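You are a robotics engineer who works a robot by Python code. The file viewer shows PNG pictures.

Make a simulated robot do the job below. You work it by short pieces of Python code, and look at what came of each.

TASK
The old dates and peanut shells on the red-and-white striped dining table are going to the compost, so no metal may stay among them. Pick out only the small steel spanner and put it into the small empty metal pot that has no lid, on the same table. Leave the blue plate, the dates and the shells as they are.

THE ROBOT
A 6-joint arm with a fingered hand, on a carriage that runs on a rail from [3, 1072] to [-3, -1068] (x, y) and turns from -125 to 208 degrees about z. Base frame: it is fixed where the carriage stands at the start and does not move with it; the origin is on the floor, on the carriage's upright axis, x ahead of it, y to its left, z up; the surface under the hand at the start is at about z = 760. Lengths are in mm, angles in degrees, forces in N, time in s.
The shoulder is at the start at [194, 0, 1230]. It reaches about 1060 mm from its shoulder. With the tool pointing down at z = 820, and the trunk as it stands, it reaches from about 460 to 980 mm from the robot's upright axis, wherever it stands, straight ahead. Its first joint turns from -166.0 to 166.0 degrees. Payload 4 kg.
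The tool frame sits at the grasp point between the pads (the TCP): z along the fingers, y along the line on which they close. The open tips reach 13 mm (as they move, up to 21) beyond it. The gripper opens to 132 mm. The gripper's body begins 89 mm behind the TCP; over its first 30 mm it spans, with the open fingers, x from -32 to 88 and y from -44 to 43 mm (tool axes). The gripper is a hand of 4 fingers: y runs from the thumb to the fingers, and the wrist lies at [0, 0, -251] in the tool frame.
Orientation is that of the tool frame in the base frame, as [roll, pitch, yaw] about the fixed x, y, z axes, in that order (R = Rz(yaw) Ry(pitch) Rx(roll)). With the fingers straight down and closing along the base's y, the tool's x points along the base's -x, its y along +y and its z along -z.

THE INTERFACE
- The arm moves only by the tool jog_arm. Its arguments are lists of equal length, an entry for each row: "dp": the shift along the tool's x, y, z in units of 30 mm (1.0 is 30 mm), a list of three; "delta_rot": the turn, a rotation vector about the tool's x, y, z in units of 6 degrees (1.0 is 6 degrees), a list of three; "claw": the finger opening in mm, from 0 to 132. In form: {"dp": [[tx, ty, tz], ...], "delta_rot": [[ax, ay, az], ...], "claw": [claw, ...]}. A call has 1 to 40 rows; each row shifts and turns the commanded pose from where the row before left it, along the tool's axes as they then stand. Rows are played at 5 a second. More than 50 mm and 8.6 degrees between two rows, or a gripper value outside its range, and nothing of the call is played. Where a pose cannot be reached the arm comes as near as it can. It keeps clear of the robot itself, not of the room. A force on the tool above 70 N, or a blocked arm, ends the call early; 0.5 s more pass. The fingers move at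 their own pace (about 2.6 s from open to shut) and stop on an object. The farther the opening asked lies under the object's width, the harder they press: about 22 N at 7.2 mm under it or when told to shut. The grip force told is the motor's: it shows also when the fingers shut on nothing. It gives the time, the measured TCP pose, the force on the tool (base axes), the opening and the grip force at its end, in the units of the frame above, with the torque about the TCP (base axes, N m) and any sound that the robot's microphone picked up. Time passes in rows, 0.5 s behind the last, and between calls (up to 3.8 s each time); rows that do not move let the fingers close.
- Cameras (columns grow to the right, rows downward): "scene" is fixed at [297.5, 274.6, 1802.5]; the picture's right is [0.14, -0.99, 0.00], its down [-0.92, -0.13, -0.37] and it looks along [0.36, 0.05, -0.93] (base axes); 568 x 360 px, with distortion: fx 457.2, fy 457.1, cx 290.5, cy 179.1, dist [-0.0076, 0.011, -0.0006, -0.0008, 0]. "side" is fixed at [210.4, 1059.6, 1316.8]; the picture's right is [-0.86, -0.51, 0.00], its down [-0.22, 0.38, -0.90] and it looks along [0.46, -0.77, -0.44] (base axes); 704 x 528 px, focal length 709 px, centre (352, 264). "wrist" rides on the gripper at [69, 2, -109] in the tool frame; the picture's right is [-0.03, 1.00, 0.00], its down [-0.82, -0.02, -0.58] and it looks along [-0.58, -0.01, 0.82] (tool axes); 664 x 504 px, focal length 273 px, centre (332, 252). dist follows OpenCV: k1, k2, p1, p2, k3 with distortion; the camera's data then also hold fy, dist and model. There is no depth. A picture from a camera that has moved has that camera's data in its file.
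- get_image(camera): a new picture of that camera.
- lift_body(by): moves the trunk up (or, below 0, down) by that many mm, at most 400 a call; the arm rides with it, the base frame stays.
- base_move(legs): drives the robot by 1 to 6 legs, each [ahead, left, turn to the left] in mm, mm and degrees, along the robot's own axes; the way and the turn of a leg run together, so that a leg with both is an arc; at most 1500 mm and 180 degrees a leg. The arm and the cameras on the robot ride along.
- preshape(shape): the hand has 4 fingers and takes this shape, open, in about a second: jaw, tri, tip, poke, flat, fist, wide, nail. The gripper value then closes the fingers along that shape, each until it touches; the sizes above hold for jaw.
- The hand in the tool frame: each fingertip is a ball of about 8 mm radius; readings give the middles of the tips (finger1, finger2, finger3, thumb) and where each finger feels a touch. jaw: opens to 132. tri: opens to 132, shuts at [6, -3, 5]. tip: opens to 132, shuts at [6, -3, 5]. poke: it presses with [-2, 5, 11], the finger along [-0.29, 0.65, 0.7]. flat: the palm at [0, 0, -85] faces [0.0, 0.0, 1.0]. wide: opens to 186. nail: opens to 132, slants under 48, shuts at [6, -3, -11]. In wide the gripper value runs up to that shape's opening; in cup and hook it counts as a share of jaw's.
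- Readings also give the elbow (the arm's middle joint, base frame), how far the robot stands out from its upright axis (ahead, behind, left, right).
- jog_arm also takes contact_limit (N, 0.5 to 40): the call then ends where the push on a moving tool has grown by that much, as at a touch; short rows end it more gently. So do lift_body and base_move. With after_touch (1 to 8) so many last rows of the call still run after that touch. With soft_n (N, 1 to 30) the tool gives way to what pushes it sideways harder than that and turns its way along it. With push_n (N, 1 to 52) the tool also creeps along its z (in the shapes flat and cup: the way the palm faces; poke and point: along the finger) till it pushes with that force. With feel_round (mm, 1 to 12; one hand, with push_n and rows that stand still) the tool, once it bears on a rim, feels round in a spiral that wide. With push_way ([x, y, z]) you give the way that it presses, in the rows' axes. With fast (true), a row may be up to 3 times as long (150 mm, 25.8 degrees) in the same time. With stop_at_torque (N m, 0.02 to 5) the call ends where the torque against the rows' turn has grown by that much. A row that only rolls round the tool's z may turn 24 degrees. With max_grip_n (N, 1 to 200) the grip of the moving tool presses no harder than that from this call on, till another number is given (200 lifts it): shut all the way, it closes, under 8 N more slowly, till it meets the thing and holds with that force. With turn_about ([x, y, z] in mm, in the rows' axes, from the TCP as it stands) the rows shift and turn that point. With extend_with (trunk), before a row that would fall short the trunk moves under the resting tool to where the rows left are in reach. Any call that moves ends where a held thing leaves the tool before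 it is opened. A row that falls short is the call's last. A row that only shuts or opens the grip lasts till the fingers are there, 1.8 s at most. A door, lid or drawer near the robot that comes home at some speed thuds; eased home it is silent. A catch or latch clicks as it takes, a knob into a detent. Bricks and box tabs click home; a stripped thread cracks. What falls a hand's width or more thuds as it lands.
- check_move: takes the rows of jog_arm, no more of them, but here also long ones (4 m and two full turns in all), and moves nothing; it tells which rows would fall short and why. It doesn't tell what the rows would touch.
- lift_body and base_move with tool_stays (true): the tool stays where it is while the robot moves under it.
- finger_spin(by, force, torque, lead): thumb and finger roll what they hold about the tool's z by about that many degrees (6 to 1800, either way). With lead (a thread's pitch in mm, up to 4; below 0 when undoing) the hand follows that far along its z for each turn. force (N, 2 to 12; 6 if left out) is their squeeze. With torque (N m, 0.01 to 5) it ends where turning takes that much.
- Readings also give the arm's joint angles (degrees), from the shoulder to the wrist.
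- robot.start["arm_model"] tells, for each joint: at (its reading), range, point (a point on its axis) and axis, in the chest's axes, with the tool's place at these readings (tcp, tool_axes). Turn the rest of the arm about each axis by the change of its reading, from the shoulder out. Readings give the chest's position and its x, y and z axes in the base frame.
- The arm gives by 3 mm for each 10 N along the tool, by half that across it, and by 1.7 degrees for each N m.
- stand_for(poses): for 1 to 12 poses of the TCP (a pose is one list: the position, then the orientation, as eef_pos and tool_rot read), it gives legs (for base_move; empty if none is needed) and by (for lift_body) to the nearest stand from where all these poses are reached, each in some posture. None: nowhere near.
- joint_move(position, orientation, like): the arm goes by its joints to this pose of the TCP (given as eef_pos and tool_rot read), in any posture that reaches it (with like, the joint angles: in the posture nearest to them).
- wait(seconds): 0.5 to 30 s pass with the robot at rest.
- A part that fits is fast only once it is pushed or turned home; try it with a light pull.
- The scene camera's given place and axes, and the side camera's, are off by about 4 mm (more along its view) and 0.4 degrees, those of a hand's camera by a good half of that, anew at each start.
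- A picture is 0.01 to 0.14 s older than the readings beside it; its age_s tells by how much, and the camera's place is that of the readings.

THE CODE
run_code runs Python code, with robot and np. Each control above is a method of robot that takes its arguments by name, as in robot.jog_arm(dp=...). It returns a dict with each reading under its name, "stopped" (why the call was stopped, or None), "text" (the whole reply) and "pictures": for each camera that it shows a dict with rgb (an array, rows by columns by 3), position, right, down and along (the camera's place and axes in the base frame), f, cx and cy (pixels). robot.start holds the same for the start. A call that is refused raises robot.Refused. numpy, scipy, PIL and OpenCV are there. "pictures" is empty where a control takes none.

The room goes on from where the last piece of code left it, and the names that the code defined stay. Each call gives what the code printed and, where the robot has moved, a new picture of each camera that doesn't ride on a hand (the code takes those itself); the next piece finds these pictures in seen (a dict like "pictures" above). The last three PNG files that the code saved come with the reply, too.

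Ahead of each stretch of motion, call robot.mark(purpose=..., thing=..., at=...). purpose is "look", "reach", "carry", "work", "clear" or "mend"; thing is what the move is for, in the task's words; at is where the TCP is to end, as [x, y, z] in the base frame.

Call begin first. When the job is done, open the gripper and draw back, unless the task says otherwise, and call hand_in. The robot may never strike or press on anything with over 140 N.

Request:
begin()

```text
The code runs in /workdir/runs/start0.
time: 0.0
eef_pos: [693.5, -34.3, 1108.9]
tool_rot: [-180.0, 0.0, -179.9]
force: [0.3, 0.8, 0.3]
wrist_torque: [-0.01, 0.02, -0.03]
gripper_width: 131.8
finger_force: 0.1
shape: jaw
fingertips: [[18.3, 74.0, 4.8], [-18.2, 74.2, 5.3], [-18.3, -74.5, 4.5], [18.2, -73.4, 5.0]]
joint angles: [4.0, 24.0, 0.0, 111.4, 0.0, 44.6, -94.0]
elbow: [397.5, -16.2, 1601.2]
trunk travel left (down, up): [-544.0, 84.0]
robot x, y, heading: [1.2, -3.9, -0.2]
stands out: [746.0, 300.0, 1303.0, 1298.0]
chest position: [194.3, -0.0, 1229.8]
chest axes: [[1.0, 0.0, 0.0], [0.0, 1.0, 0.0], [0.0, 0.0, 1.0]]
at 0 s; pictures: scene, side
```

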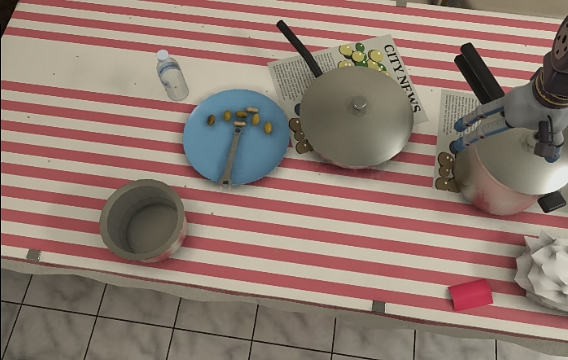

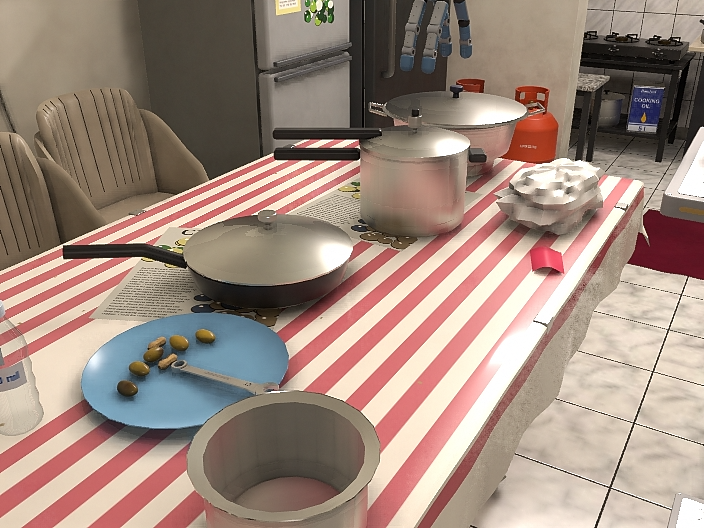

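```python
import numpy as np, cv2
from PIL import Image
print(robot.start.keys())
P=robot.start['pictures']
for k,v in P.items():
    print(k,{a:b for a,b in v.items() if a!='rgb'})
print(robot.start['arm_model'])
def crop(p,box,s,name):
    im=Image.fromarray(p['rgb']).crop(box)
    im=im.resize((im.width*s,im.height*s),Image.LANCZOS); im.save(name)
crop(P['scene'],(170,75,310,205),7,'a.png')
crop(P['side'],(70,300,310,440),5,'b.png')
w=robot.get_image(camera='wrist')
print(w.keys())
print(w['text'])
```

```text
dict_keys(['stopped', 'text', 'time', 'eef_pos', 'tool_rot', 'force', 'wrist_torque', 'gripper_width', 'finger_force', 'shape', 'fingertips', 'joint angles', 'elbow', 'trunk travel left (down, up)', 'robot x, y, heading', 'stands out', 'chest position', 'chest axes', 'pictures', 'arm_model'])
scene {'position': array([ 297.5,  274.6, 1802.5]), 'right': array([ 0.1396, -0.9902,  0.    ]), 'down': array([-0.9214, -0.1299, -0.3663]), 'along': array([ 0.3628,  0.0511, -0.9305]), 'f': 457.2, 'cx': 290.5, 'cy': 179.1, 'fy': 457.1, 'dist': array([-0.0076,  0.011 , -0.0006, -0.0008,  0.    ]), 'model': 'radial', 'age_s': 0.035}
wrist {'position': array([ 625.4,  -33.8, 1219.7]), 'right': array([ 2.610e-02,  9.997e-01, -9.000e-04]), 'down': array([ 0.8164, -0.0207,  0.5772]), 'along': array([ 0.5769, -0.0158, -0.8167]), 'f': 273.0, 'cx': 332.0, 'cy': 252.0, 'age_s': 0.031}
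side {'position': array([ 210.4, 1059.6, 1316.8]), 'right': array([-0.8609, -0.5088,  0.    ]), 'down': array([-0.2221,  0.3758, -0.8997]), 'along': array([ 0.4578, -0.7745, -0.4366]), 'f': 709.2, 'cx': 352.0, 'cy': 264.0, 'age_s': 0.02}
{'at': [3.98, 23.96, 0.0, 111.45, 0.0, 44.59, -93.99], 'range': [[-164.0, 164.0], [-84.0, 118.0], [0.0, 0.0], [2.0, 147.0], [-164.0, 164.0], [-115.0, 115.0], [-172.0, 172.0]], 'point': [[0.0, 0.0, -162.5], [0.0, 0.0, 0.0], [51.5, -3.6, 116.2], [208.3, -14.5, 371.2], [321.0, -22.3, 313.6], [500.1, -34.8, 131.6], [500.1, -34.8, 61.6]], 'axis': [[0.0, 0.0, -1.0], [0.0694, 0.9976, 0.0], [0.0, 0.0, 0.0], [0.0694, 0.9976, 0.0], [0.7004, -0.0488, -0.7121], [0.0694, 0.9976, 0.0], [0.0001, 0.0, -1.0]], 'slides': [False, False, False, False, False, False, False], 'tcp': [500.1, -34.8, -119.8], 'tool_axes': [[-1.0, -0.0001, -0.0001], [-0.0001, 1.0, 0.0], [0.0001, 0.0, -1.0]]}
dict_keys(['stopped', 'text', 'taken', 'pictures'])
taken
at 0 s; pictures: a.png, b.png
```

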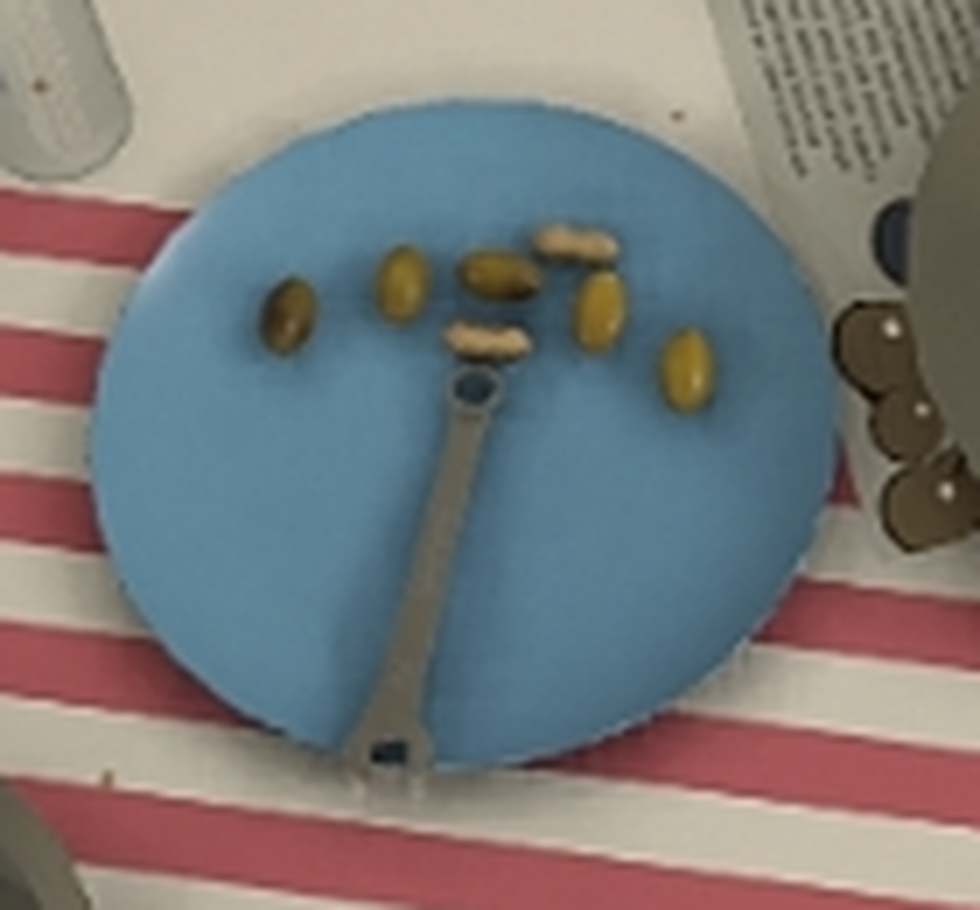

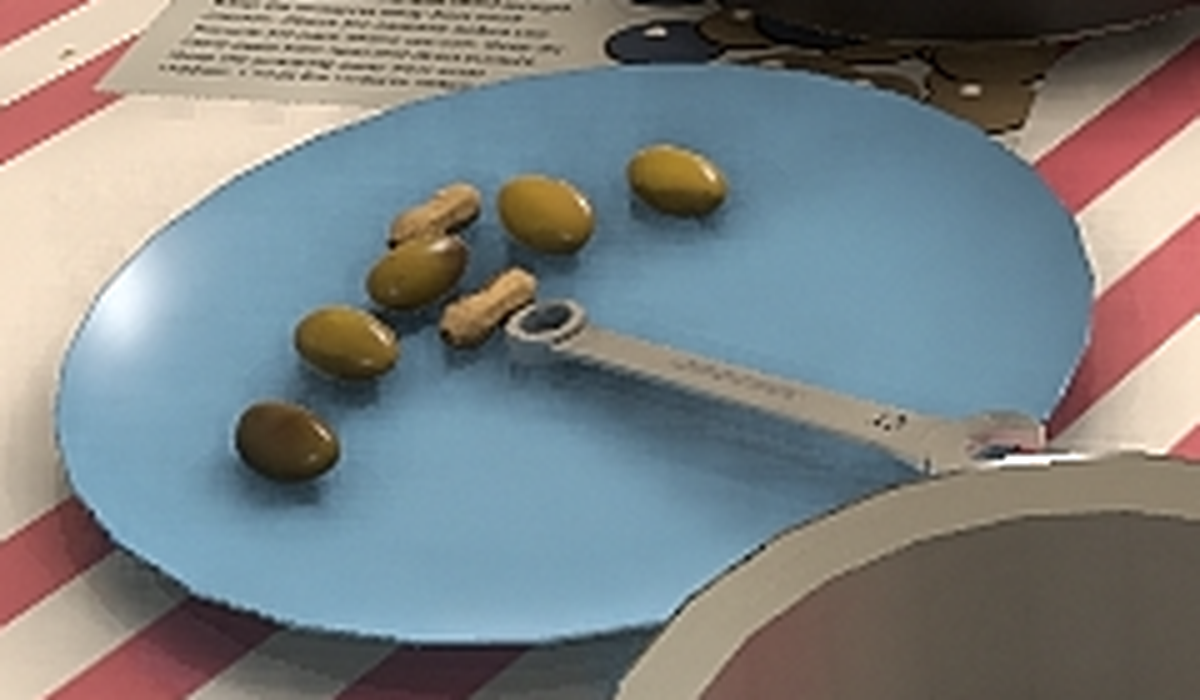

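```python
from scipy.spatial.transform import Rotation as Rot
from scipy.optimize import least_squares
def ray(p,u,v):
    if 'dist' in p and p.get('dist') is not None:
        K=np.array([[p['f'],0,p['cx']],[0,p.get('fy',p['f']),p['cy']],[0,0,1]])
        x,y=cv2.undistortPoints(np.array([[[u,v]]],float),K,np.array(p['dist'],float))[0,0]
    else:
        x,y=(u-p['cx'])/p['f'],(v-p['cy'])/p['f']
    d=np.array(p['along'])+x*np.array(p['right'])+y*np.array(p['down'])
    return np.array(p['position'],float),d/np.linalg.norm(d)
def proj(p,X):
    X=np.atleast_2d(X)-np.array(p['position'])
    c=np.stack([X@np.array(p['right']),X@np.array(p['down']),X@np.array(p['along'])],1)
    if p.get('dist') is not None:
        K=np.array([[p['f'],0,p['cx']],[0,p.get('fy',p['f']),p['cy']],[0,0,1]])
        return cv2.projectPoints(c,np.zeros(3),np.zeros(3),K,np.array(p['dist'],float))[0][:,0]
    return np.stack([p['cx']+p['f']*c[:,0]/c[:,2],p['cy']+p['f']*c[:,1]/c[:,2]],1)
def onz(p,u,v,z):
    o,d=ray(p,u,v); return o+d*(z-o[2])/d[2]
def tri(rs):
    A=np.zeros((3,3));b=np.zeros(3)
    for o,d in rs:
        M=np.eye(3)-np.outer(d,d);A+=M;b+=M@o
    X=np.linalg.solve(A,b)
    return X,[round(float(np.linalg.norm((np.eye(3)-np.outer(d,d))@(X-o))),1) for o,d in rs]
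np.set_printoptions(precision=1,suppress=True)
sc=lambda x,y:(170+x/7-.5,75+y/7-.5)
sd=lambda x,y:(70+x/5-.5,300+y/5-.5)
pairs={'ring':((474,388),(546,320)),'d1':((289,316),(287,441)),'d2':((402,284),(346,343)),'d3':((499,276),(417,273)),'d4':((600,312),(546,214)),'d5':((687,370),(676,181)),'p1':((487,342),(488,308)),'p2':((575,244),(436,216)),'jaw':((390,742),(968,440))}
for k,(a,b) in pairs.items():
    print(k,*tri([ray(P['scene'],*sc(*a)),ray(P['side'],*sd(*b))]))
Image.fromarray(w['pictures']['wrist']['rgb']).save('w.png')
crop(P['scene'],(85,165,205,275),8,'a.png')
crop(P['side'],(170,375,400,528),5,'b.png')
```

```text
ring [816.6 485.2 775.1] [5.2, 5.2]
d1 [837.5 558.2 772.8] [5.4, 5.4]
d2 [855.8 519.6 774. ] [5.5, 5.5]
d3 [864.1 485.  774. ] [5.6, 5.6]
d4 [853.6 445.4 775.3] [5.3, 5.3]
d5 [835.9 410.5 773.2] [5.5, 5.5]
p1 [838.1 484.9 771.3] [5.6, 5.6]
p2 [881.8 459.8 773.2] [5.6, 5.6]
jaw [672.8 485.9 788.9] [5.4, 5.4]
at 0 s; pictures: w.png, a.png, b.png
```

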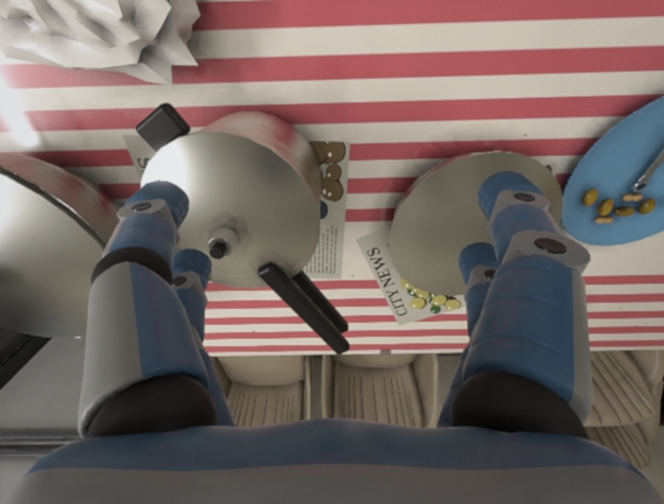

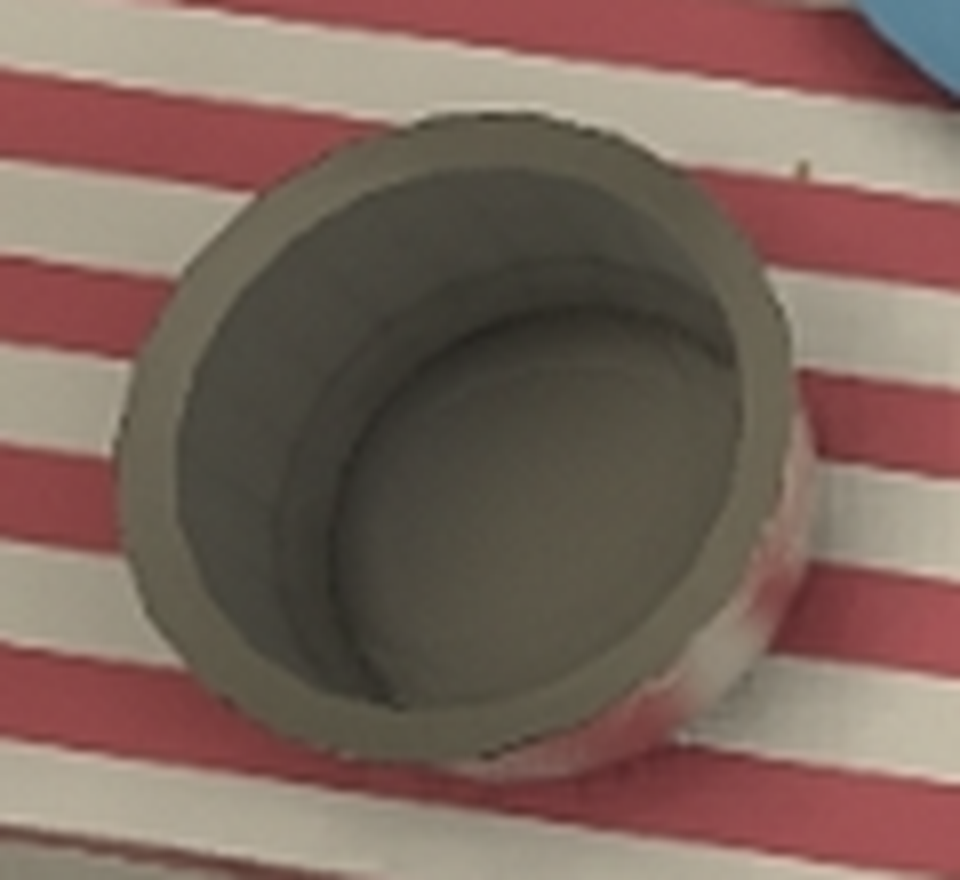

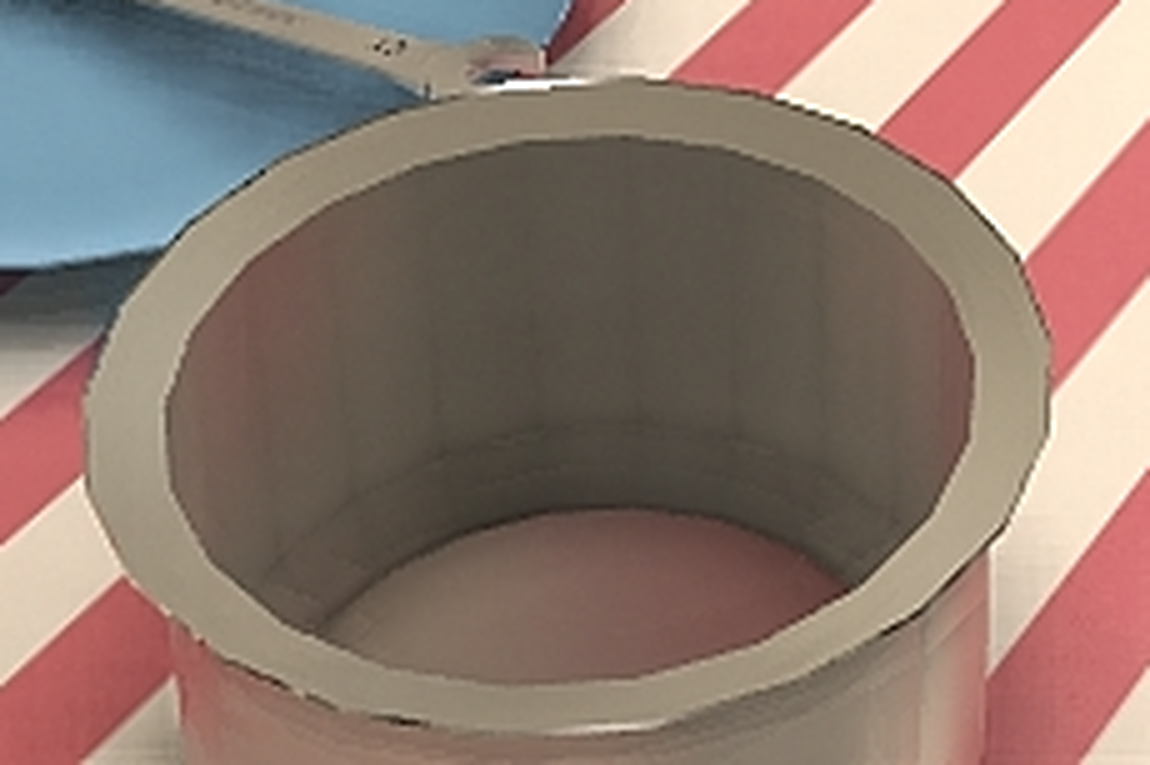

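```python
sc2=lambda x,y:(85+x/8-.5,165+y/8-.5)
sd2=lambda x,y:(170+x/5-.5,375+y/5-.5)
pin_sc=[sc2(*q) for q in [(178,450),(200,362),(275,255),(400,180),(510,165),(620,195),(700,275),(742,390),(722,515),(650,625),(530,693),(410,710),(290,672),(205,570)]]
pin_sd=[sd2(*q) for q in [(165,420),(195,330),(280,235),(430,163),(620,135),(800,168),(920,245),(974,360),(945,485),(850,585),(690,665),(540,685),(385,665),(260,595),(185,510)]]
pout_sc=[sc2(*q) for q in [(115,450),(175,280),(260,190),(390,125),(500,112),(640,145),(760,255),(795,400),(390,762),(200,685),(135,570)]]
pout_sd=[sd2(*q) for q in [(85,420),(120,310),(280,165),(630,77),(870,130),(1020,255),(1052,390),(1005,530),(885,635),(570,733),(400,722),(230,655),(125,575)]]
def fitc(p,pts,z):
    X=np.array([onz(p,u,v,z) for u,v in pts])[:,:2]
    r=least_squares(lambda a:np.linalg.norm(X-a[:2],axis=1)-a[2],[*X.mean(0),70])
    return r.x,round(float(np.std(r.fun)),2)
for z in [830,850,860,870,880]:
    print(z,'in',fitc(P['scene'],pin_sc,z),fitc(P['side'],pin_sd,z),'out',fitc(P['scene'],pout_sc,z),fitc(P['side'],pout_sd,z))
pl_sc=[sc(*q) for q in [(90,450),(130,290),(190,215),(330,125),(480,98),(650,135),(780,240),(838,400),(800,570),(690,705),(480,768),(250,725),(130,600)]]
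pl_sd=[sd(*q) for q in [(57,410),(100,290),(240,175),(450,95),(680,66),(900,100),(1040,180),(1095,290),(1050,415),(660,618),(450,643),(230,605),(105,525)]]
for z in [760,770,780,790,800]:
    print(z,fitc(P['scene'],pl_sc,z),fitc(P['side'],pl_sd,z))
pb_sc=[sc2(*q) for q in [(332,560),(350,455),(420,365),(520,316),(600,308),(700,340),(350,650),(395,705)]]
pb_sd=[sd2(*q) for q in [(320,632),(400,565),(520,520),(620,508),(740,525),(840,580)]]
for z in [750,760,770]:
    print('bottom',z,fitc(P['scene'],pb_sc,z),fitc(P['side'],pb_sd,z))
crop(w['pictures']['wrist'],(544,85,664,255),6,'w.png')
```

```text
830 in (array([538.5, 639.5,  78. ]), 0.77) (array([558.4, 606.1,  82. ]), 0.63) out (array([539.7, 641.6,  93.7]), 0.6) (array([560.9, 602.5,  98.7]), 0.65)
850 in (array([533.6, 632. ,  76.3]), 0.75) (array([544.1, 624.8,  78.6]), 0.6) out (array([534.8, 634.1,  91.8]), 0.59) (array([546.5, 621.3,  94.6]), 0.62)
860 in (array([531.1, 628.2,  75.5]), 0.74) (array([536.9, 634.1,  76.9]), 0.59) out (array([532.3, 630.3,  90.8]), 0.58) (array([539.3, 630.7,  92.6]), 0.61)
870 in (array([528.6, 624.5,  74.7]), 0.73) (array([529.8, 643.4,  75.2]), 0.58) out (array([529.8, 626.5,  89.8]), 0.58) (array([532.1, 640.1,  90.6]), 0.6)
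880 in (array([526.1, 620.7,  73.9]), 0.73) (array([522.6, 652.7,  73.5]), 0.56) out (array([527.3, 622.8,  88.9]), 0.57) (array([524.9, 649.5,  88.5]), 0.58)
760 (array([805.1, 486.5, 136.9]), 1.03) (array([831.7, 461.7, 140.6]), 0.72)
770 (array([800.2, 484.5, 135.6]), 1.02) (array([820.6, 472.4, 138.1]), 0.71)
780 (array([795.3, 482.5, 134.3]), 1.01) (array([809.4, 483.1, 135.5]), 0.7)
790 (array([790.4, 480.4, 133. ]), 1.0) (array([798.2, 493.9, 133. ]), 0.69)
800 (array([785.6, 478.4, 131.7]), 0.99) (array([787.1, 504.6, 130.5]), 0.67)
bottom 750 (array([534. , 633.5,  68.1]), 0.52) (array([547.2, 621.1,  69. ]), 0.27)
bottom 760 (array([531.7, 630.1,  67.5]), 0.52) (array([541.3, 628.9,  67.8]), 0.27)
bottom 770 (array([529.5, 626.6,  66.8]), 0.51) (array([535.3, 636.6,  66.6]), 0.26)
at 0 s; pictures: w.png
```

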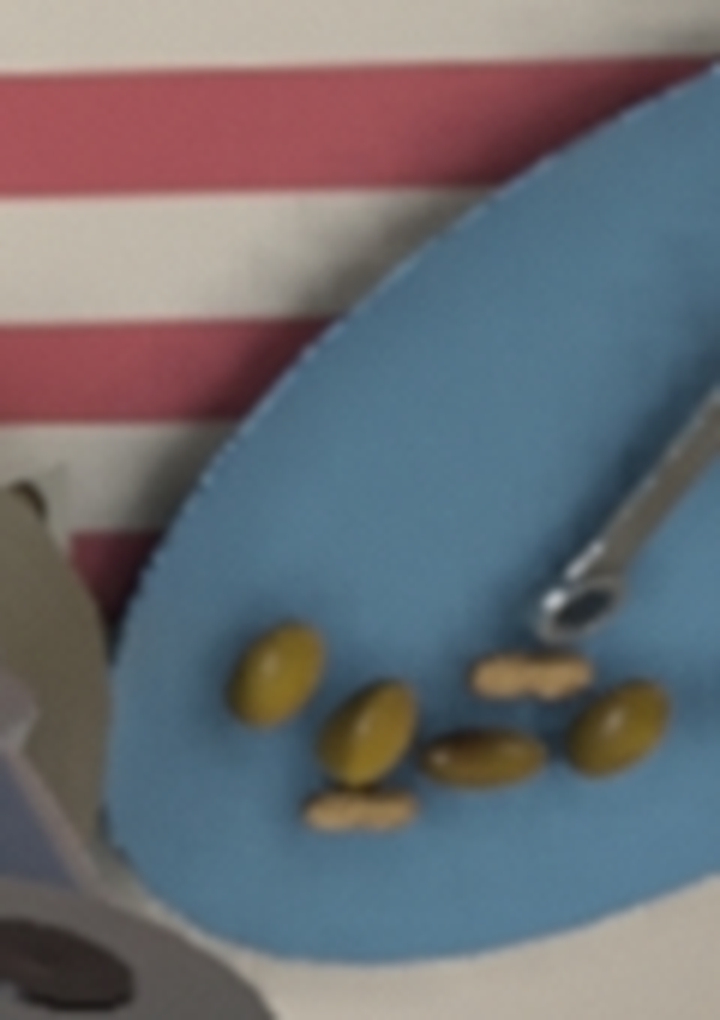

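```python
W0=w['pictures']['wrist']
wr=lambda x,y:(544+x/6-.5,85+y/6-.5)
w0={'ring':(578,606),'d2':(618,728),'d3':(483,758),'d4':(367,733),'d5':(276,675),'p1':(532,677),'p2':(360,811)}
for k,q in w0.items():
    a,b=pairs[k]
    print(k,*tri([ray(P['scene'],*sc(*a)),ray(P['side'],*sd(*b)),ray(W0,*wr(*q))]), tri([ray(P['side'],*sd(*b)),ray(W0,*wr(*q))]))
def Rof(r): return Rot.from_euler('xyz',r['tool_rot'],degrees=True)
def Rtool(tilt,yaw=0):
    # tool x toward -x and raised by tilt, then yawed about the vertical
    return Rot.from_euler('z',yaw,degrees=True)*Rot.from_euler('y',tilt,degrees=True)*Rot.from_euler('y',180,degrees=True)
print(Rtool(6.5).as_matrix().round(3).tolist())
def rows(p0,R0,poses):
    dp=[];dr=[];p=np.array(p0,float);R=R0
    for q,Q in poses:
        dp.append((R.inv().apply(np.array(q)-p)/30).tolist()); dr.append((np.degrees((R.inv()*Q).as_rotvec())/6).tolist())
        p=np.array(q,float);R=Q
    return dp,dr
def bez(ctrl,t):
    c=[np.array(a,float) for a in ctrl]
    while len(c)>1: c=[a*(1-t)+b*t for a,b in zip(c[:-1],c[1:])]
    return c[0]
def path(ctrl,R0,R1,n,r0=0,r1=1):
    ts=np.linspace(0,1,400); pts=np.array([bez(ctrl,t) for t in ts])
    s=np.r_[0,np.cumsum(np.linalg.norm(np.diff(pts,axis=0),axis=1))]; s/=s[-1]
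    v=np.array([min(1,(i+.7)/3,(n-i-.3)/3) for i in range(n)]); u=np.cumsum(v)/v.sum()
    rv=(R0.inv()*R1).as_rotvec()
    return [(bez(ctrl,np.interp(a,s,ts)),R0*Rot.from_rotvec(rv*np.clip((a-r0)/(r1-r0),0,1))) for a in u]
cur=robot.start
p0=np.array(cur['eef_pos']);R0=Rof(cur)
test=[((720,440,930),Rtool(6.5)),((727,485,782),Rtool(6.5)),((727,485,900),Rtool(6.5)),((620,570,960),Rtool(30,-20)),((515,642,930),Rtool(45,-30)),((515,642,825),Rtool(45,-30))]
dp,dr=rows(p0,R0,test)
print(robot.check_move(dp=dp,delta_rot=dr,claw=[40]*len(dp))['text'])
print('knob',tri([ray(P['scene'],360,101),ray(P['side'],267,213)]))
print('bottle cap',onz(P['scene'],162,54,900),onz(P['scene'],178,92,760))
```

```text
ring [815.9 485.2 775. ] [4.6, 5.8, 1.3] (array([817.7, 486.7, 775.8]), [3.5, 3.5])
d2 [854.5 520.  774.8] [5.2, 6.0, 1.1] (array([856.3, 522.2, 775.8]), [3.3, 3.3])
d3 [863.  485.4 774.9] [5.4, 5.8, 0.8] (array([865. , 487.6, 775.8]), [3.0, 3.0])
d4 [853.1 445.6 775.6] [5.1, 5.4, 0.4] (array([855.2, 447.3, 776.4]), [2.8, 2.8])
d5 [835.  410.9 773.8] [5.2, 5.8, 0.8] (array([837. , 412.7, 774.6]), [3.2, 3.2])
p1 [837.  485.6 772.9] [5.9, 5.5, 0.8] (array([839.1, 488. , 773.9]), [2.4, 2.4])
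p2 [881.  460.1 773.6] [5.4, 5.9, 0.7] (array([883.1, 462. , 774.5]), [3.1, 3.1])
[[-0.994, 0.0, -0.113], [0.0, 1.0, 0.0], [0.113, 0.0, -0.994]]
every row is in reach
fingertips at the last pose, as now bent (base frame): [[539.0, 714.0, 835.0], [561.0, 701.0, 810.0], [487.0, 573.0, 810.0], [465.0, 586.0, 835.0]]
knob (array([878.5, 194.4, 880.8]), [5.5, 5.5])
bottle cap [923.3 671.2 900. ] [907.9 661.5 760. ]
at 0 s; pictures: scene, side
```

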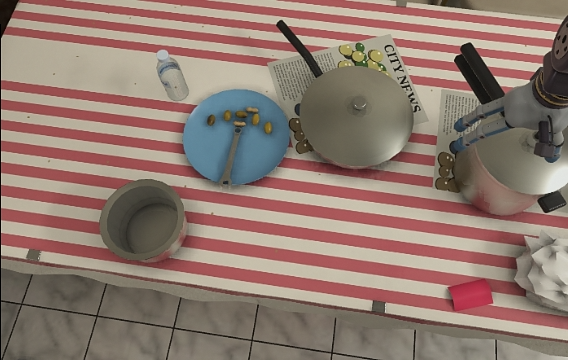

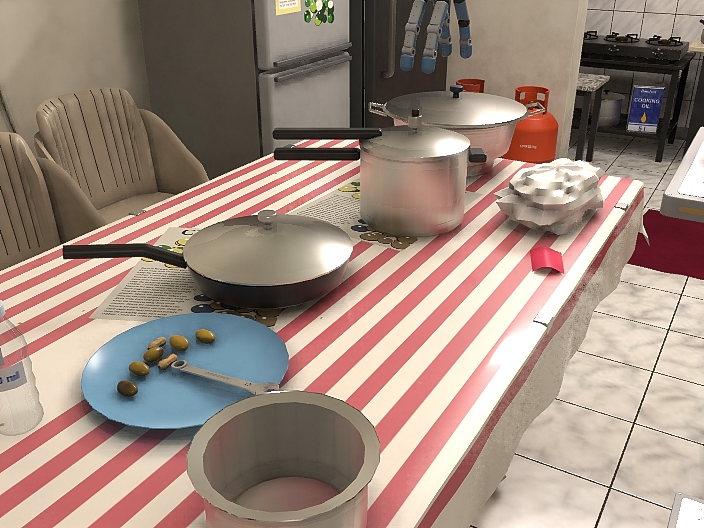

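```python
def go(poses,claw,start=None,**kw):
    global cur,cmd
    p,R=start if start is not None else cmd
    dp,dr=rows(p,R,poses)
    if np.isscalar(claw): claw=[claw]*len(dp)
    print('max step',round(max(np.linalg.norm(d) for d in dp)*30,1),round(max(np.linalg.norm(d) for d in dr)*6,1))
    cur=robot.jog_arm(dp=dp,delta_rot=dr,claw=[float(c) for c in claw],**kw)
    cmd=(np.array(poses[-1][0],float),poses[-1][1])
    print(cur['text'])
    return cur
cmd=(p0,R0)
robot.mark(purpose='reach',thing='small steel spanner',at=[727,485,783])
ps=path([p0,(712,330,1105),(728,452,905)],R0,Rtool(6.5),16)
go(ps,np.linspace(125,50,16))
W1=robot.get_image(camera='wrist')['pictures']['wrist']
Image.fromarray(W1['rgb']).resize((1328,1008),Image.LANCZOS).save('w.png')
print({a:b for a,b in W1.items() if a!='rgb'})
```

```text
max step 41.2 0.5
time: 3.7
eef_pos: [729.0, 450.9, 905.1]
tool_rot: [-179.8, -6.6, 179.7]
force: [0.2, 0.4, 0.1]
wrist_torque: [0.0, -0.02, -0.02]
gripper_width: 45.9
finger_force: 0.1
shape: jaw
fingertips: [[18.2, 30.0, 4.9], [-18.4, 29.0, 5.4], [-17.9, -28.8, 5.0], [18.0, -31.7, 5.6]]
joint angles: [-38.7, 66.7, 0.0, 62.3, 4.8, 56.3, -53.9]
elbow: [510.4, 251.3, 1360.1]
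joints allow a turn about the tool's z of: [220.0, -110.0]
trunk travel left (down, up): [-544.0, 84.0]
robot x, y, heading: [1.2, -3.9, -0.2]
stands out: [821.0, 300.0, 1303.0, 1298.0]
chest position: [194.2, -0.0, 1229.8]
chest axes: [[1.0, 0.0, 0.0001], [0.0, 1.0, 0.0], [-0.0001, 0.0, 1.0]]
{'position': array([ 672.2,  453.8, 1021.2]), 'right': array([ 0.,  1., -0.]), 'down': array([ 0.9, -0. ,  0.5]), 'along': array([ 0.5, -0. , -0.9]), 'f': 273.0, 'cx': 332.0, 'cy': 252.0, 'age_s': 0.022}
at 4 s; pictures: scene, side, w.png
```

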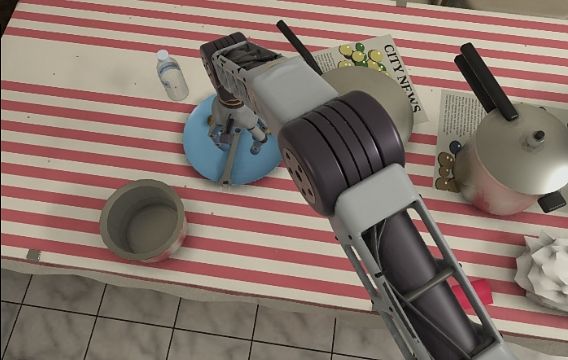

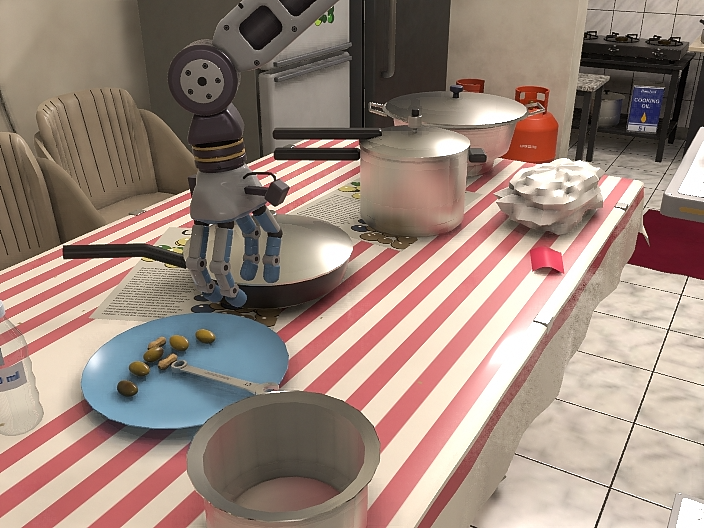

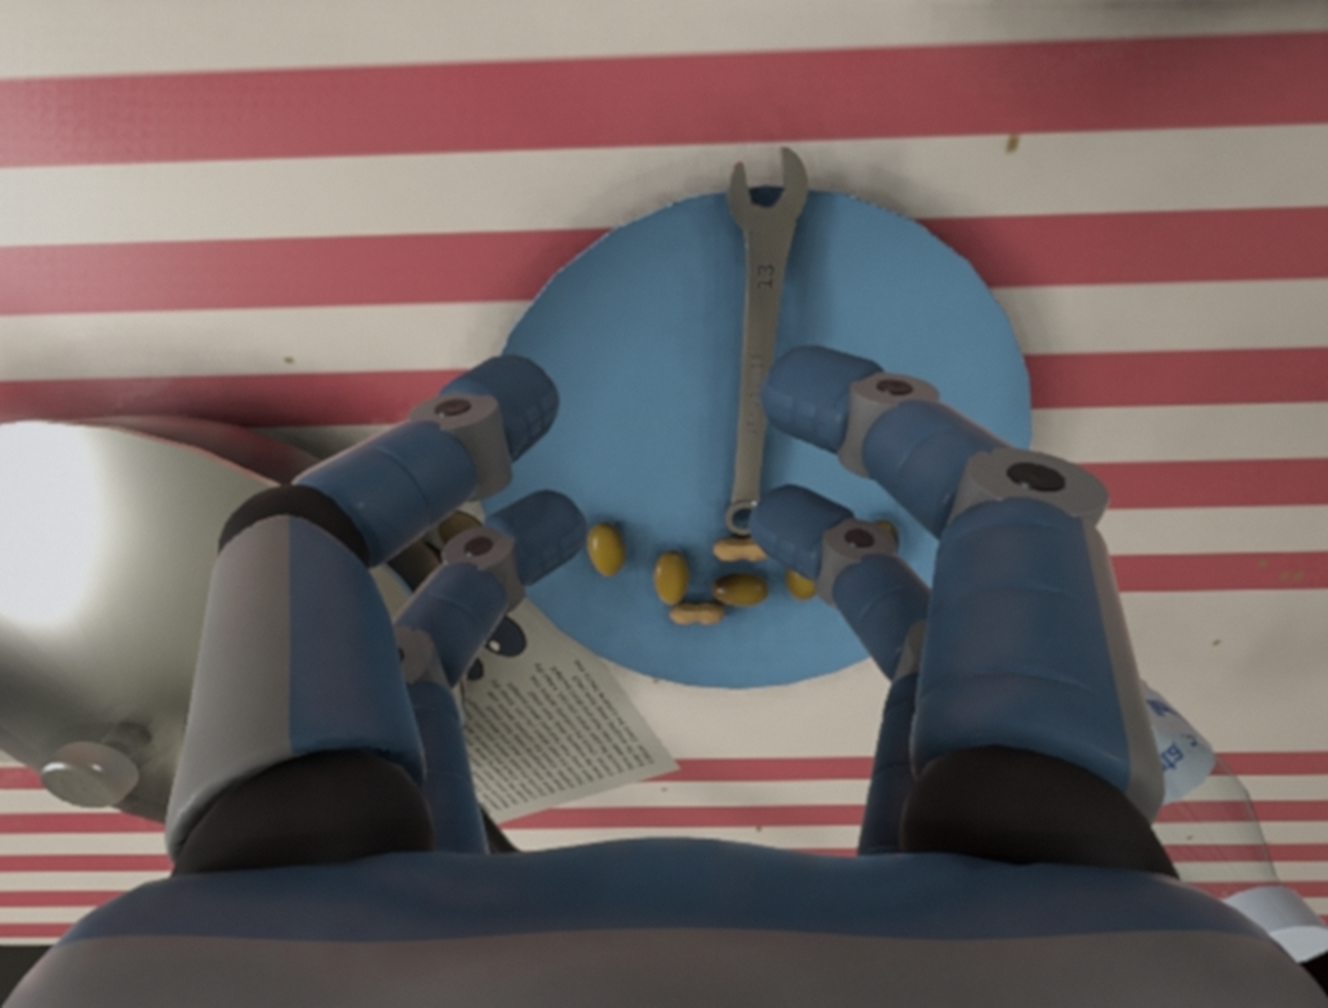

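```python
crop(W1,(330,60,450,320),5,'w.png')
S1=seen['side']
crop(S1,(160,350,290,405),10,'b.png')
crop(S1,(180,160,300,320),6,'a.png')
w1=lambda x,y:(x/2-.5,y/2-.5)
q1={'ring':(743,517),'d3':(741,589),'d4':(671,577),'d5':(606,549),'p2':(697,613),'jaw':(765,206)}
for k,q in q1.items():
    a,b=pairs[k]
    rs=[ray(W1,*w1(*q))]+([ray(W0,*wr(*w0[k]))] if k in w0 else [])
    print(k,tri(rs) if len(rs)>1 else '',tri(rs+[ray(P['side'],*sd(*b))]),tri(rs+[ray(P['scene'],*sc(*a))]))
print('13',tri([ray(W1,*w1(766,276)),ray(P['side'],*sd(888,421))]))
pl1=[w1(*q) for q in [(505,350),(545,285),(610,230),(680,198),(850,195),(920,217),(990,275),(1026,355),(1031,420),(860,664),(740,688),(640,672),(560,625)]]
for z in [775,780,785,790]: print(z,fitc(W1,pl1,z))
```

```text
ring (array([816.9, 489.5, 771. ]), [0.7, 0.7]) (array([816.8, 487.9, 775.5]), [1.9, 3.2, 4.1]) (array([814.8, 486.4, 772.8]), [3.3, 0.6, 3.7])
d3 (array([864.5, 490.3, 771.2]), [0.3, 0.3]) (array([864.1, 488.7, 775.3]), [2.1, 2.5, 3.9]) (array([861.4, 486.2, 773.8]), [3.8, 1.3, 4.5])
d4 (array([855.2, 450.6, 771.2]), [0.3, 0.3]) (array([854.3, 448.9, 775.8]), [2.5, 2.6, 3.7]) (array([852.7, 447.3, 772.7]), [3.7, 1.4, 4.7])
d5 (array([836.5, 415.3, 769.6]), [0.4, 0.4]) (array([836.2, 414.3, 773.9]), [2.3, 2.8, 4.1]) (array([834.6, 412.5, 770.4]), [3.4, 1.5, 4.6])
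p2 (array([883.2, 465.3, 769.2]), [0.3, 0.3]) (array([882.2, 463.6, 773.8]), [2.6, 2.7, 4.1]) (array([880.1, 461.6, 771.2]), [3.9, 1.4, 4.7])
jaw  (array([674.3, 489.9, 793.5]), [1.1, 1.1]) (array([673.9, 490. , 770.7]), [2.7, 2.7])
13 (array([698.2, 491.8, 791.6]), [1.0, 1.0])
775 (array([802.7, 492.8, 137. ]), 0.94)
780 (array([800. , 492. , 134.2]), 0.92)
785 (array([797.4, 491.2, 131.5]), 0.9)
790 (array([794.7, 490.4, 128.7]), 0.88)
at 4 s; pictures: w.png, b.png, a.png
```

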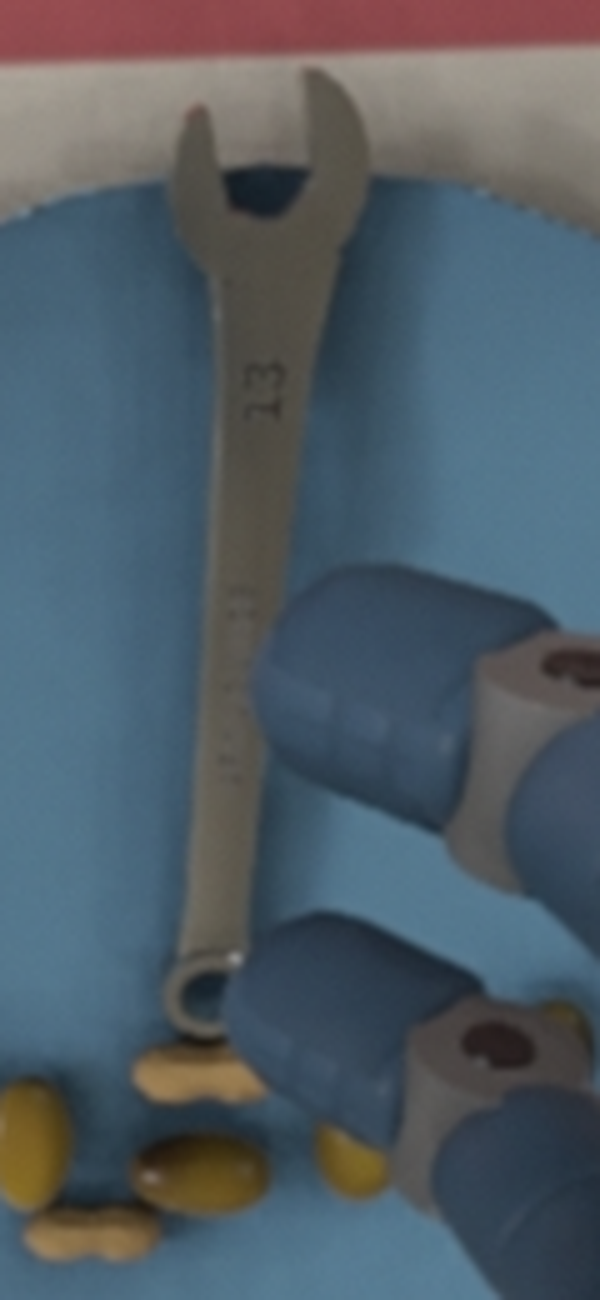

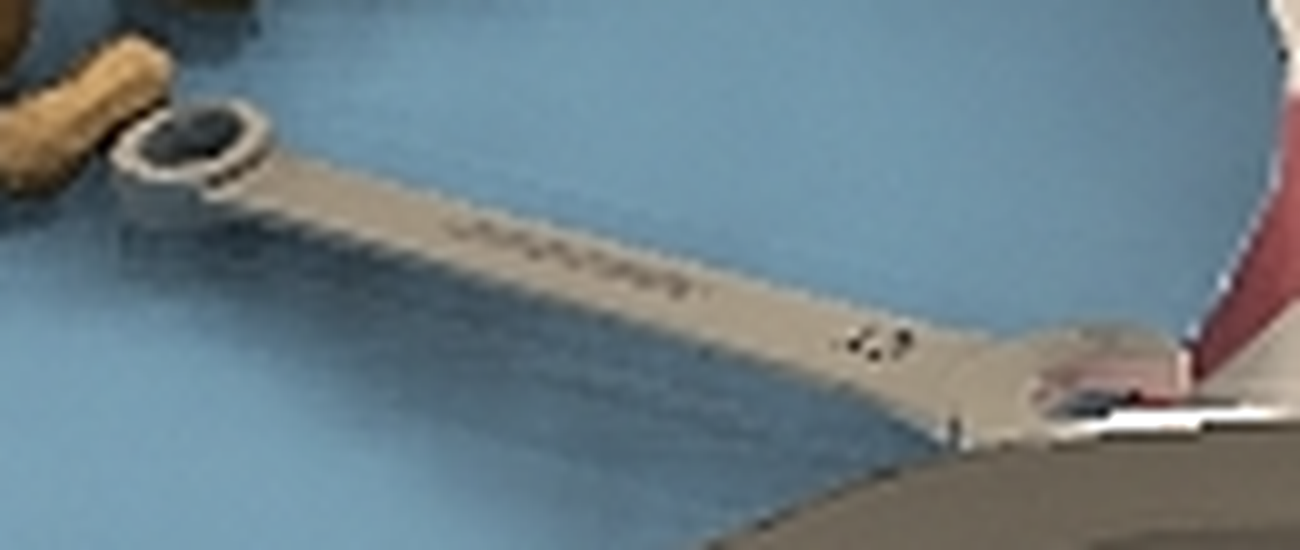

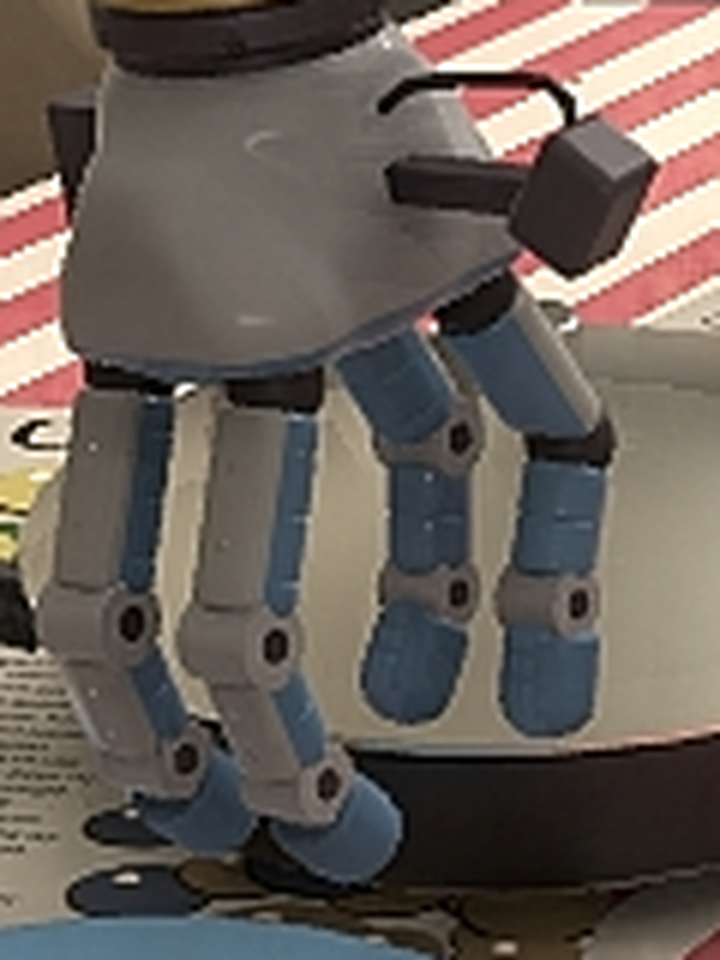

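```python
r1=cur
ps=path([cmd[0],(733,488,865),(731.5,490,823)],cmd[1],Rtool(7),6)
go(ps,np.linspace(44,38,6))
r2=cur
W2=robot.get_image(camera='wrist')['pictures']['wrist']
S2=robot.get_image(camera='side')['pictures']['side']
Image.fromarray(W2['rgb']).resize((1328,1008),Image.LANCZOS).save('w.png')
crop(S2,(160,310,290,405),9,'b.png')
```

```text
max step 24.4 0.1
time: 5.4
eef_pos: [733.4, 489.0, 821.9]
tool_rot: [-179.9, -7.1, 179.8]
force: [0.3, -0.3, 0.2]
wrist_torque: [0.02, -0.02, 0.01]
gripper_width: 37.3
finger_force: 0.0
shape: jaw
fingertips: [[17.8, 26.4, 6.6], [-18.0, 26.8, 6.2], [-17.9, -26.8, 4.1], [18.0, -26.9, 6.1]]
joint angles: [-40.7, 80.4, 0.0, 45.7, 5.3, 59.4, -52.0]
elbow: [517.3, 276.9, 1260.7]
joints allow a turn about the tool's z of: [220.0, -120.0]
trunk travel left (down, up): [-544.0, 84.0]
robot x, y, heading: [1.2, -3.9, -0.2]
stands out: [827.0, 300.0, 1303.0, 1298.0]
chest position: [194.3, -0.0, 1229.8]
chest axes: [[1.0, 0.0, 0.0], [0.0, 1.0, 0.0], [0.0, 0.0, 1.0]]
at 5 s; pictures: scene, side, w.png, b.png
```

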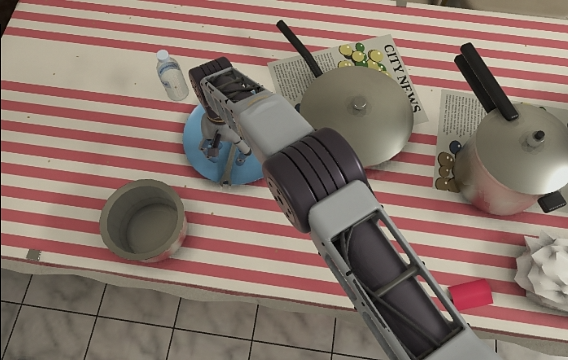

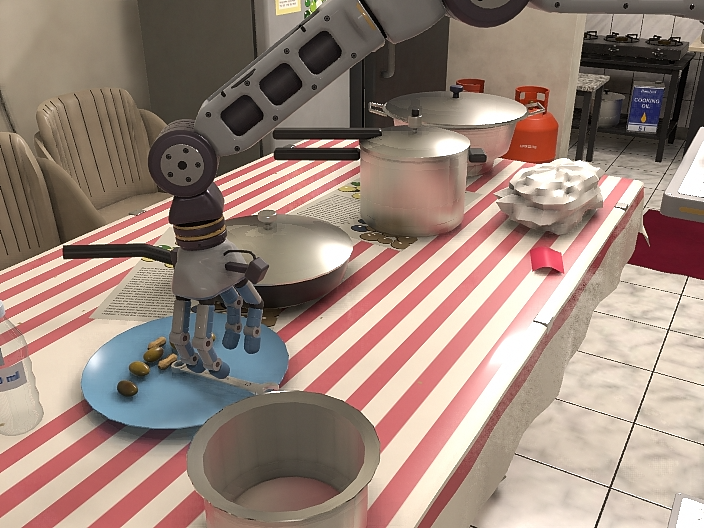

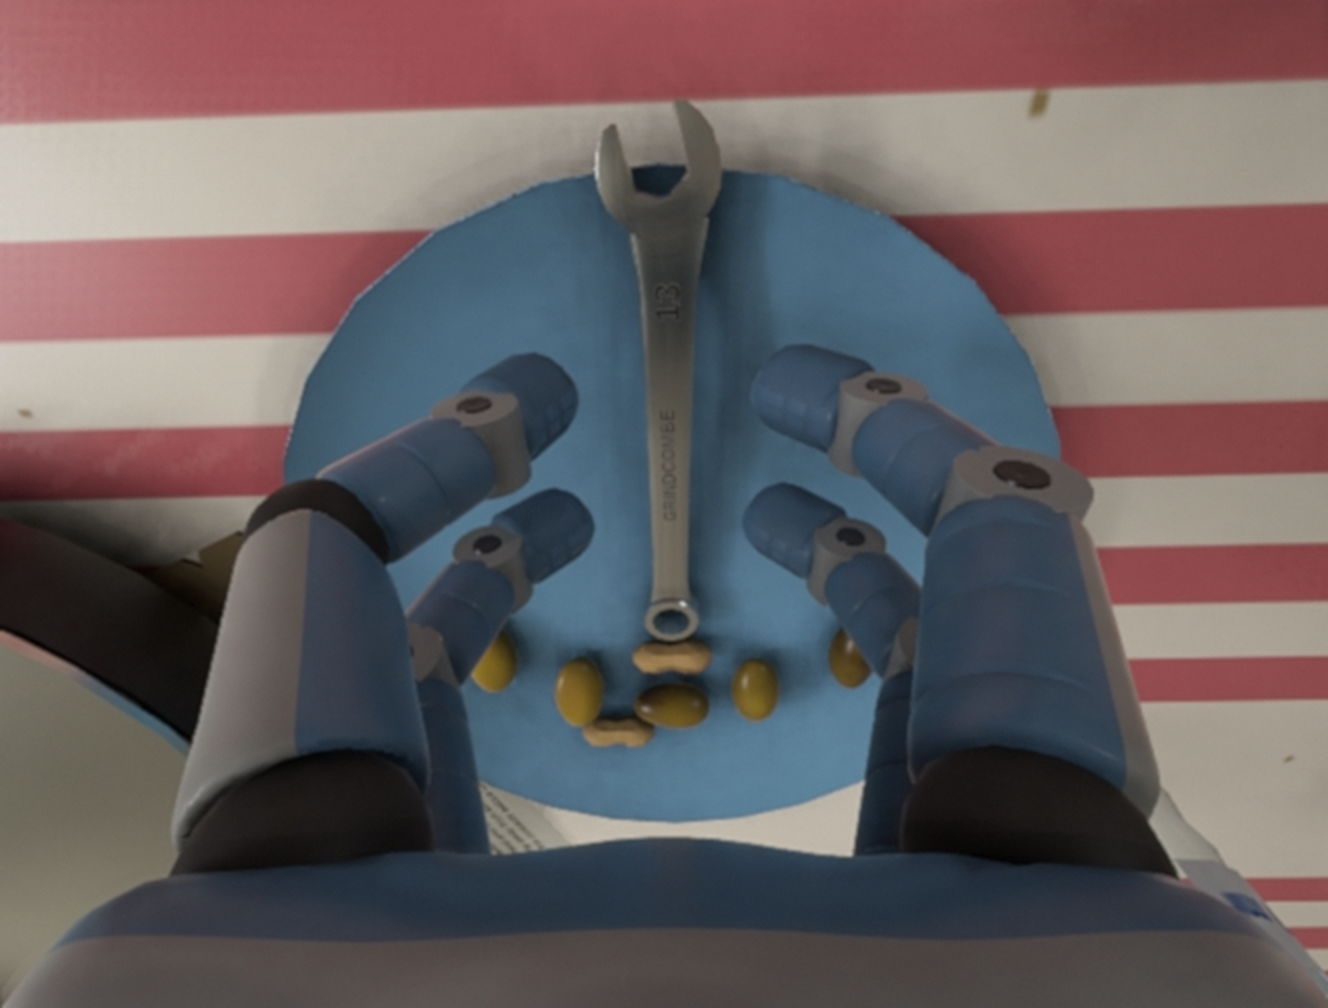

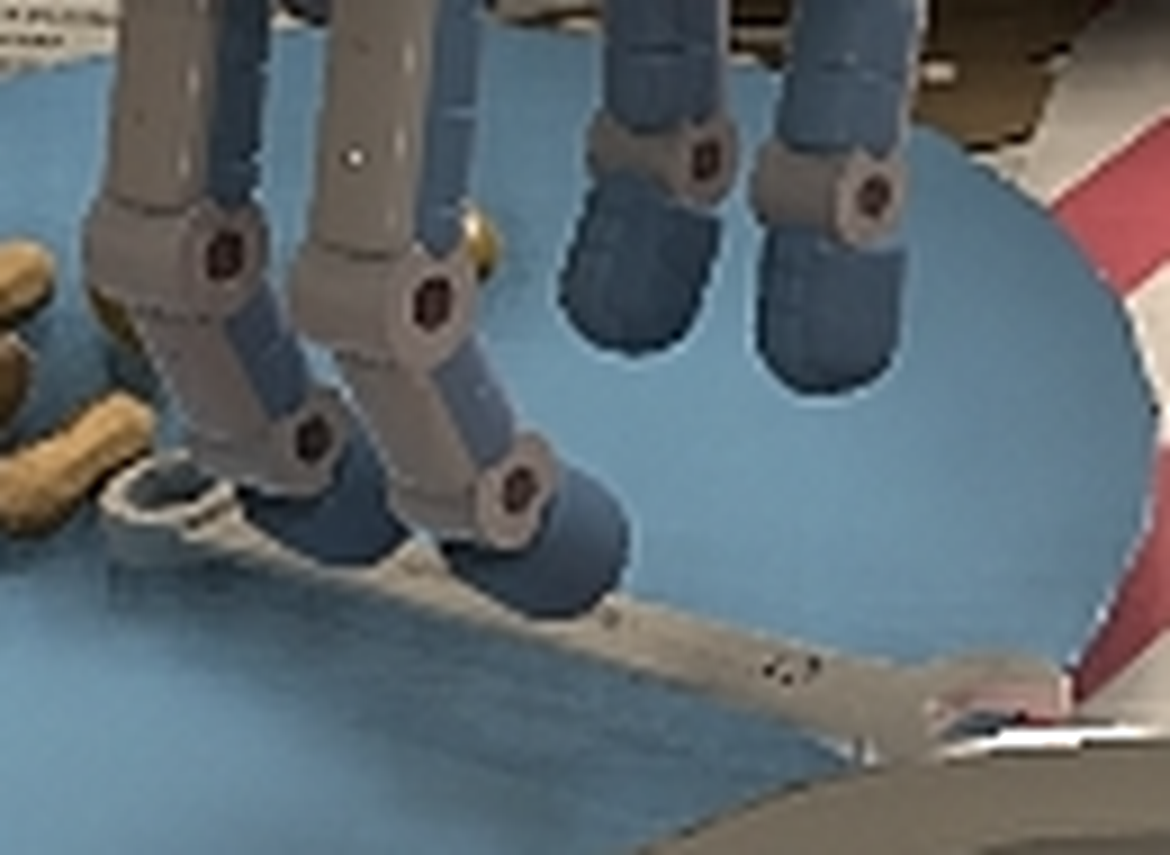

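```python
crop(W2,(285,40,385,180),8,'a.png')
crop(W2,(270,190,410,385),6,'b.png')
crop(W1,(345,65,425,150),12,'w.png')
for r in (r1,r2):
    X=np.array(r['eef_pos'])+Rof(r).apply(np.array(r['fingertips']))
    print(X)
    Wk=W1 if r is r1 else W2
    print('wrist x2',(proj(Wk,X)+.5)*2)
    s=proj(S2,X)+.5
    print('side',(s-[180,160])*6 if r is r1 else (s-[160,310])*9)
```

```text
[[710.5 481.  902.2]
 [746.8 479.8 897.5]
 [746.1 422.  898.2]
 [710.3 419.3 901.7]]
wrist x2 [[794.  396.5]
 [774.1 525.1]
 [554.8 528.8]
 [520.2 402.3]]
side [[359.9 847.6]
 [226.4 821.9]
 [403.8 710.3]
 [543.8 729.3]]
[[715.  515.5 817.5]
 [750.6 515.7 813.5]
 [750.6 462.1 815.7]
 [714.7 462.2 818.1]]
wrist x2 [[771.1 395.6]
 [761.1 521.4]
 [559.  530.1]
 [538.4 401.3]]
side [[577.2 563.2]
 [379.3 513.7]
 [625.8 321.5]
 [820.8 375.9]]
at 5 s; pictures: a.png, b.png, w.png
```

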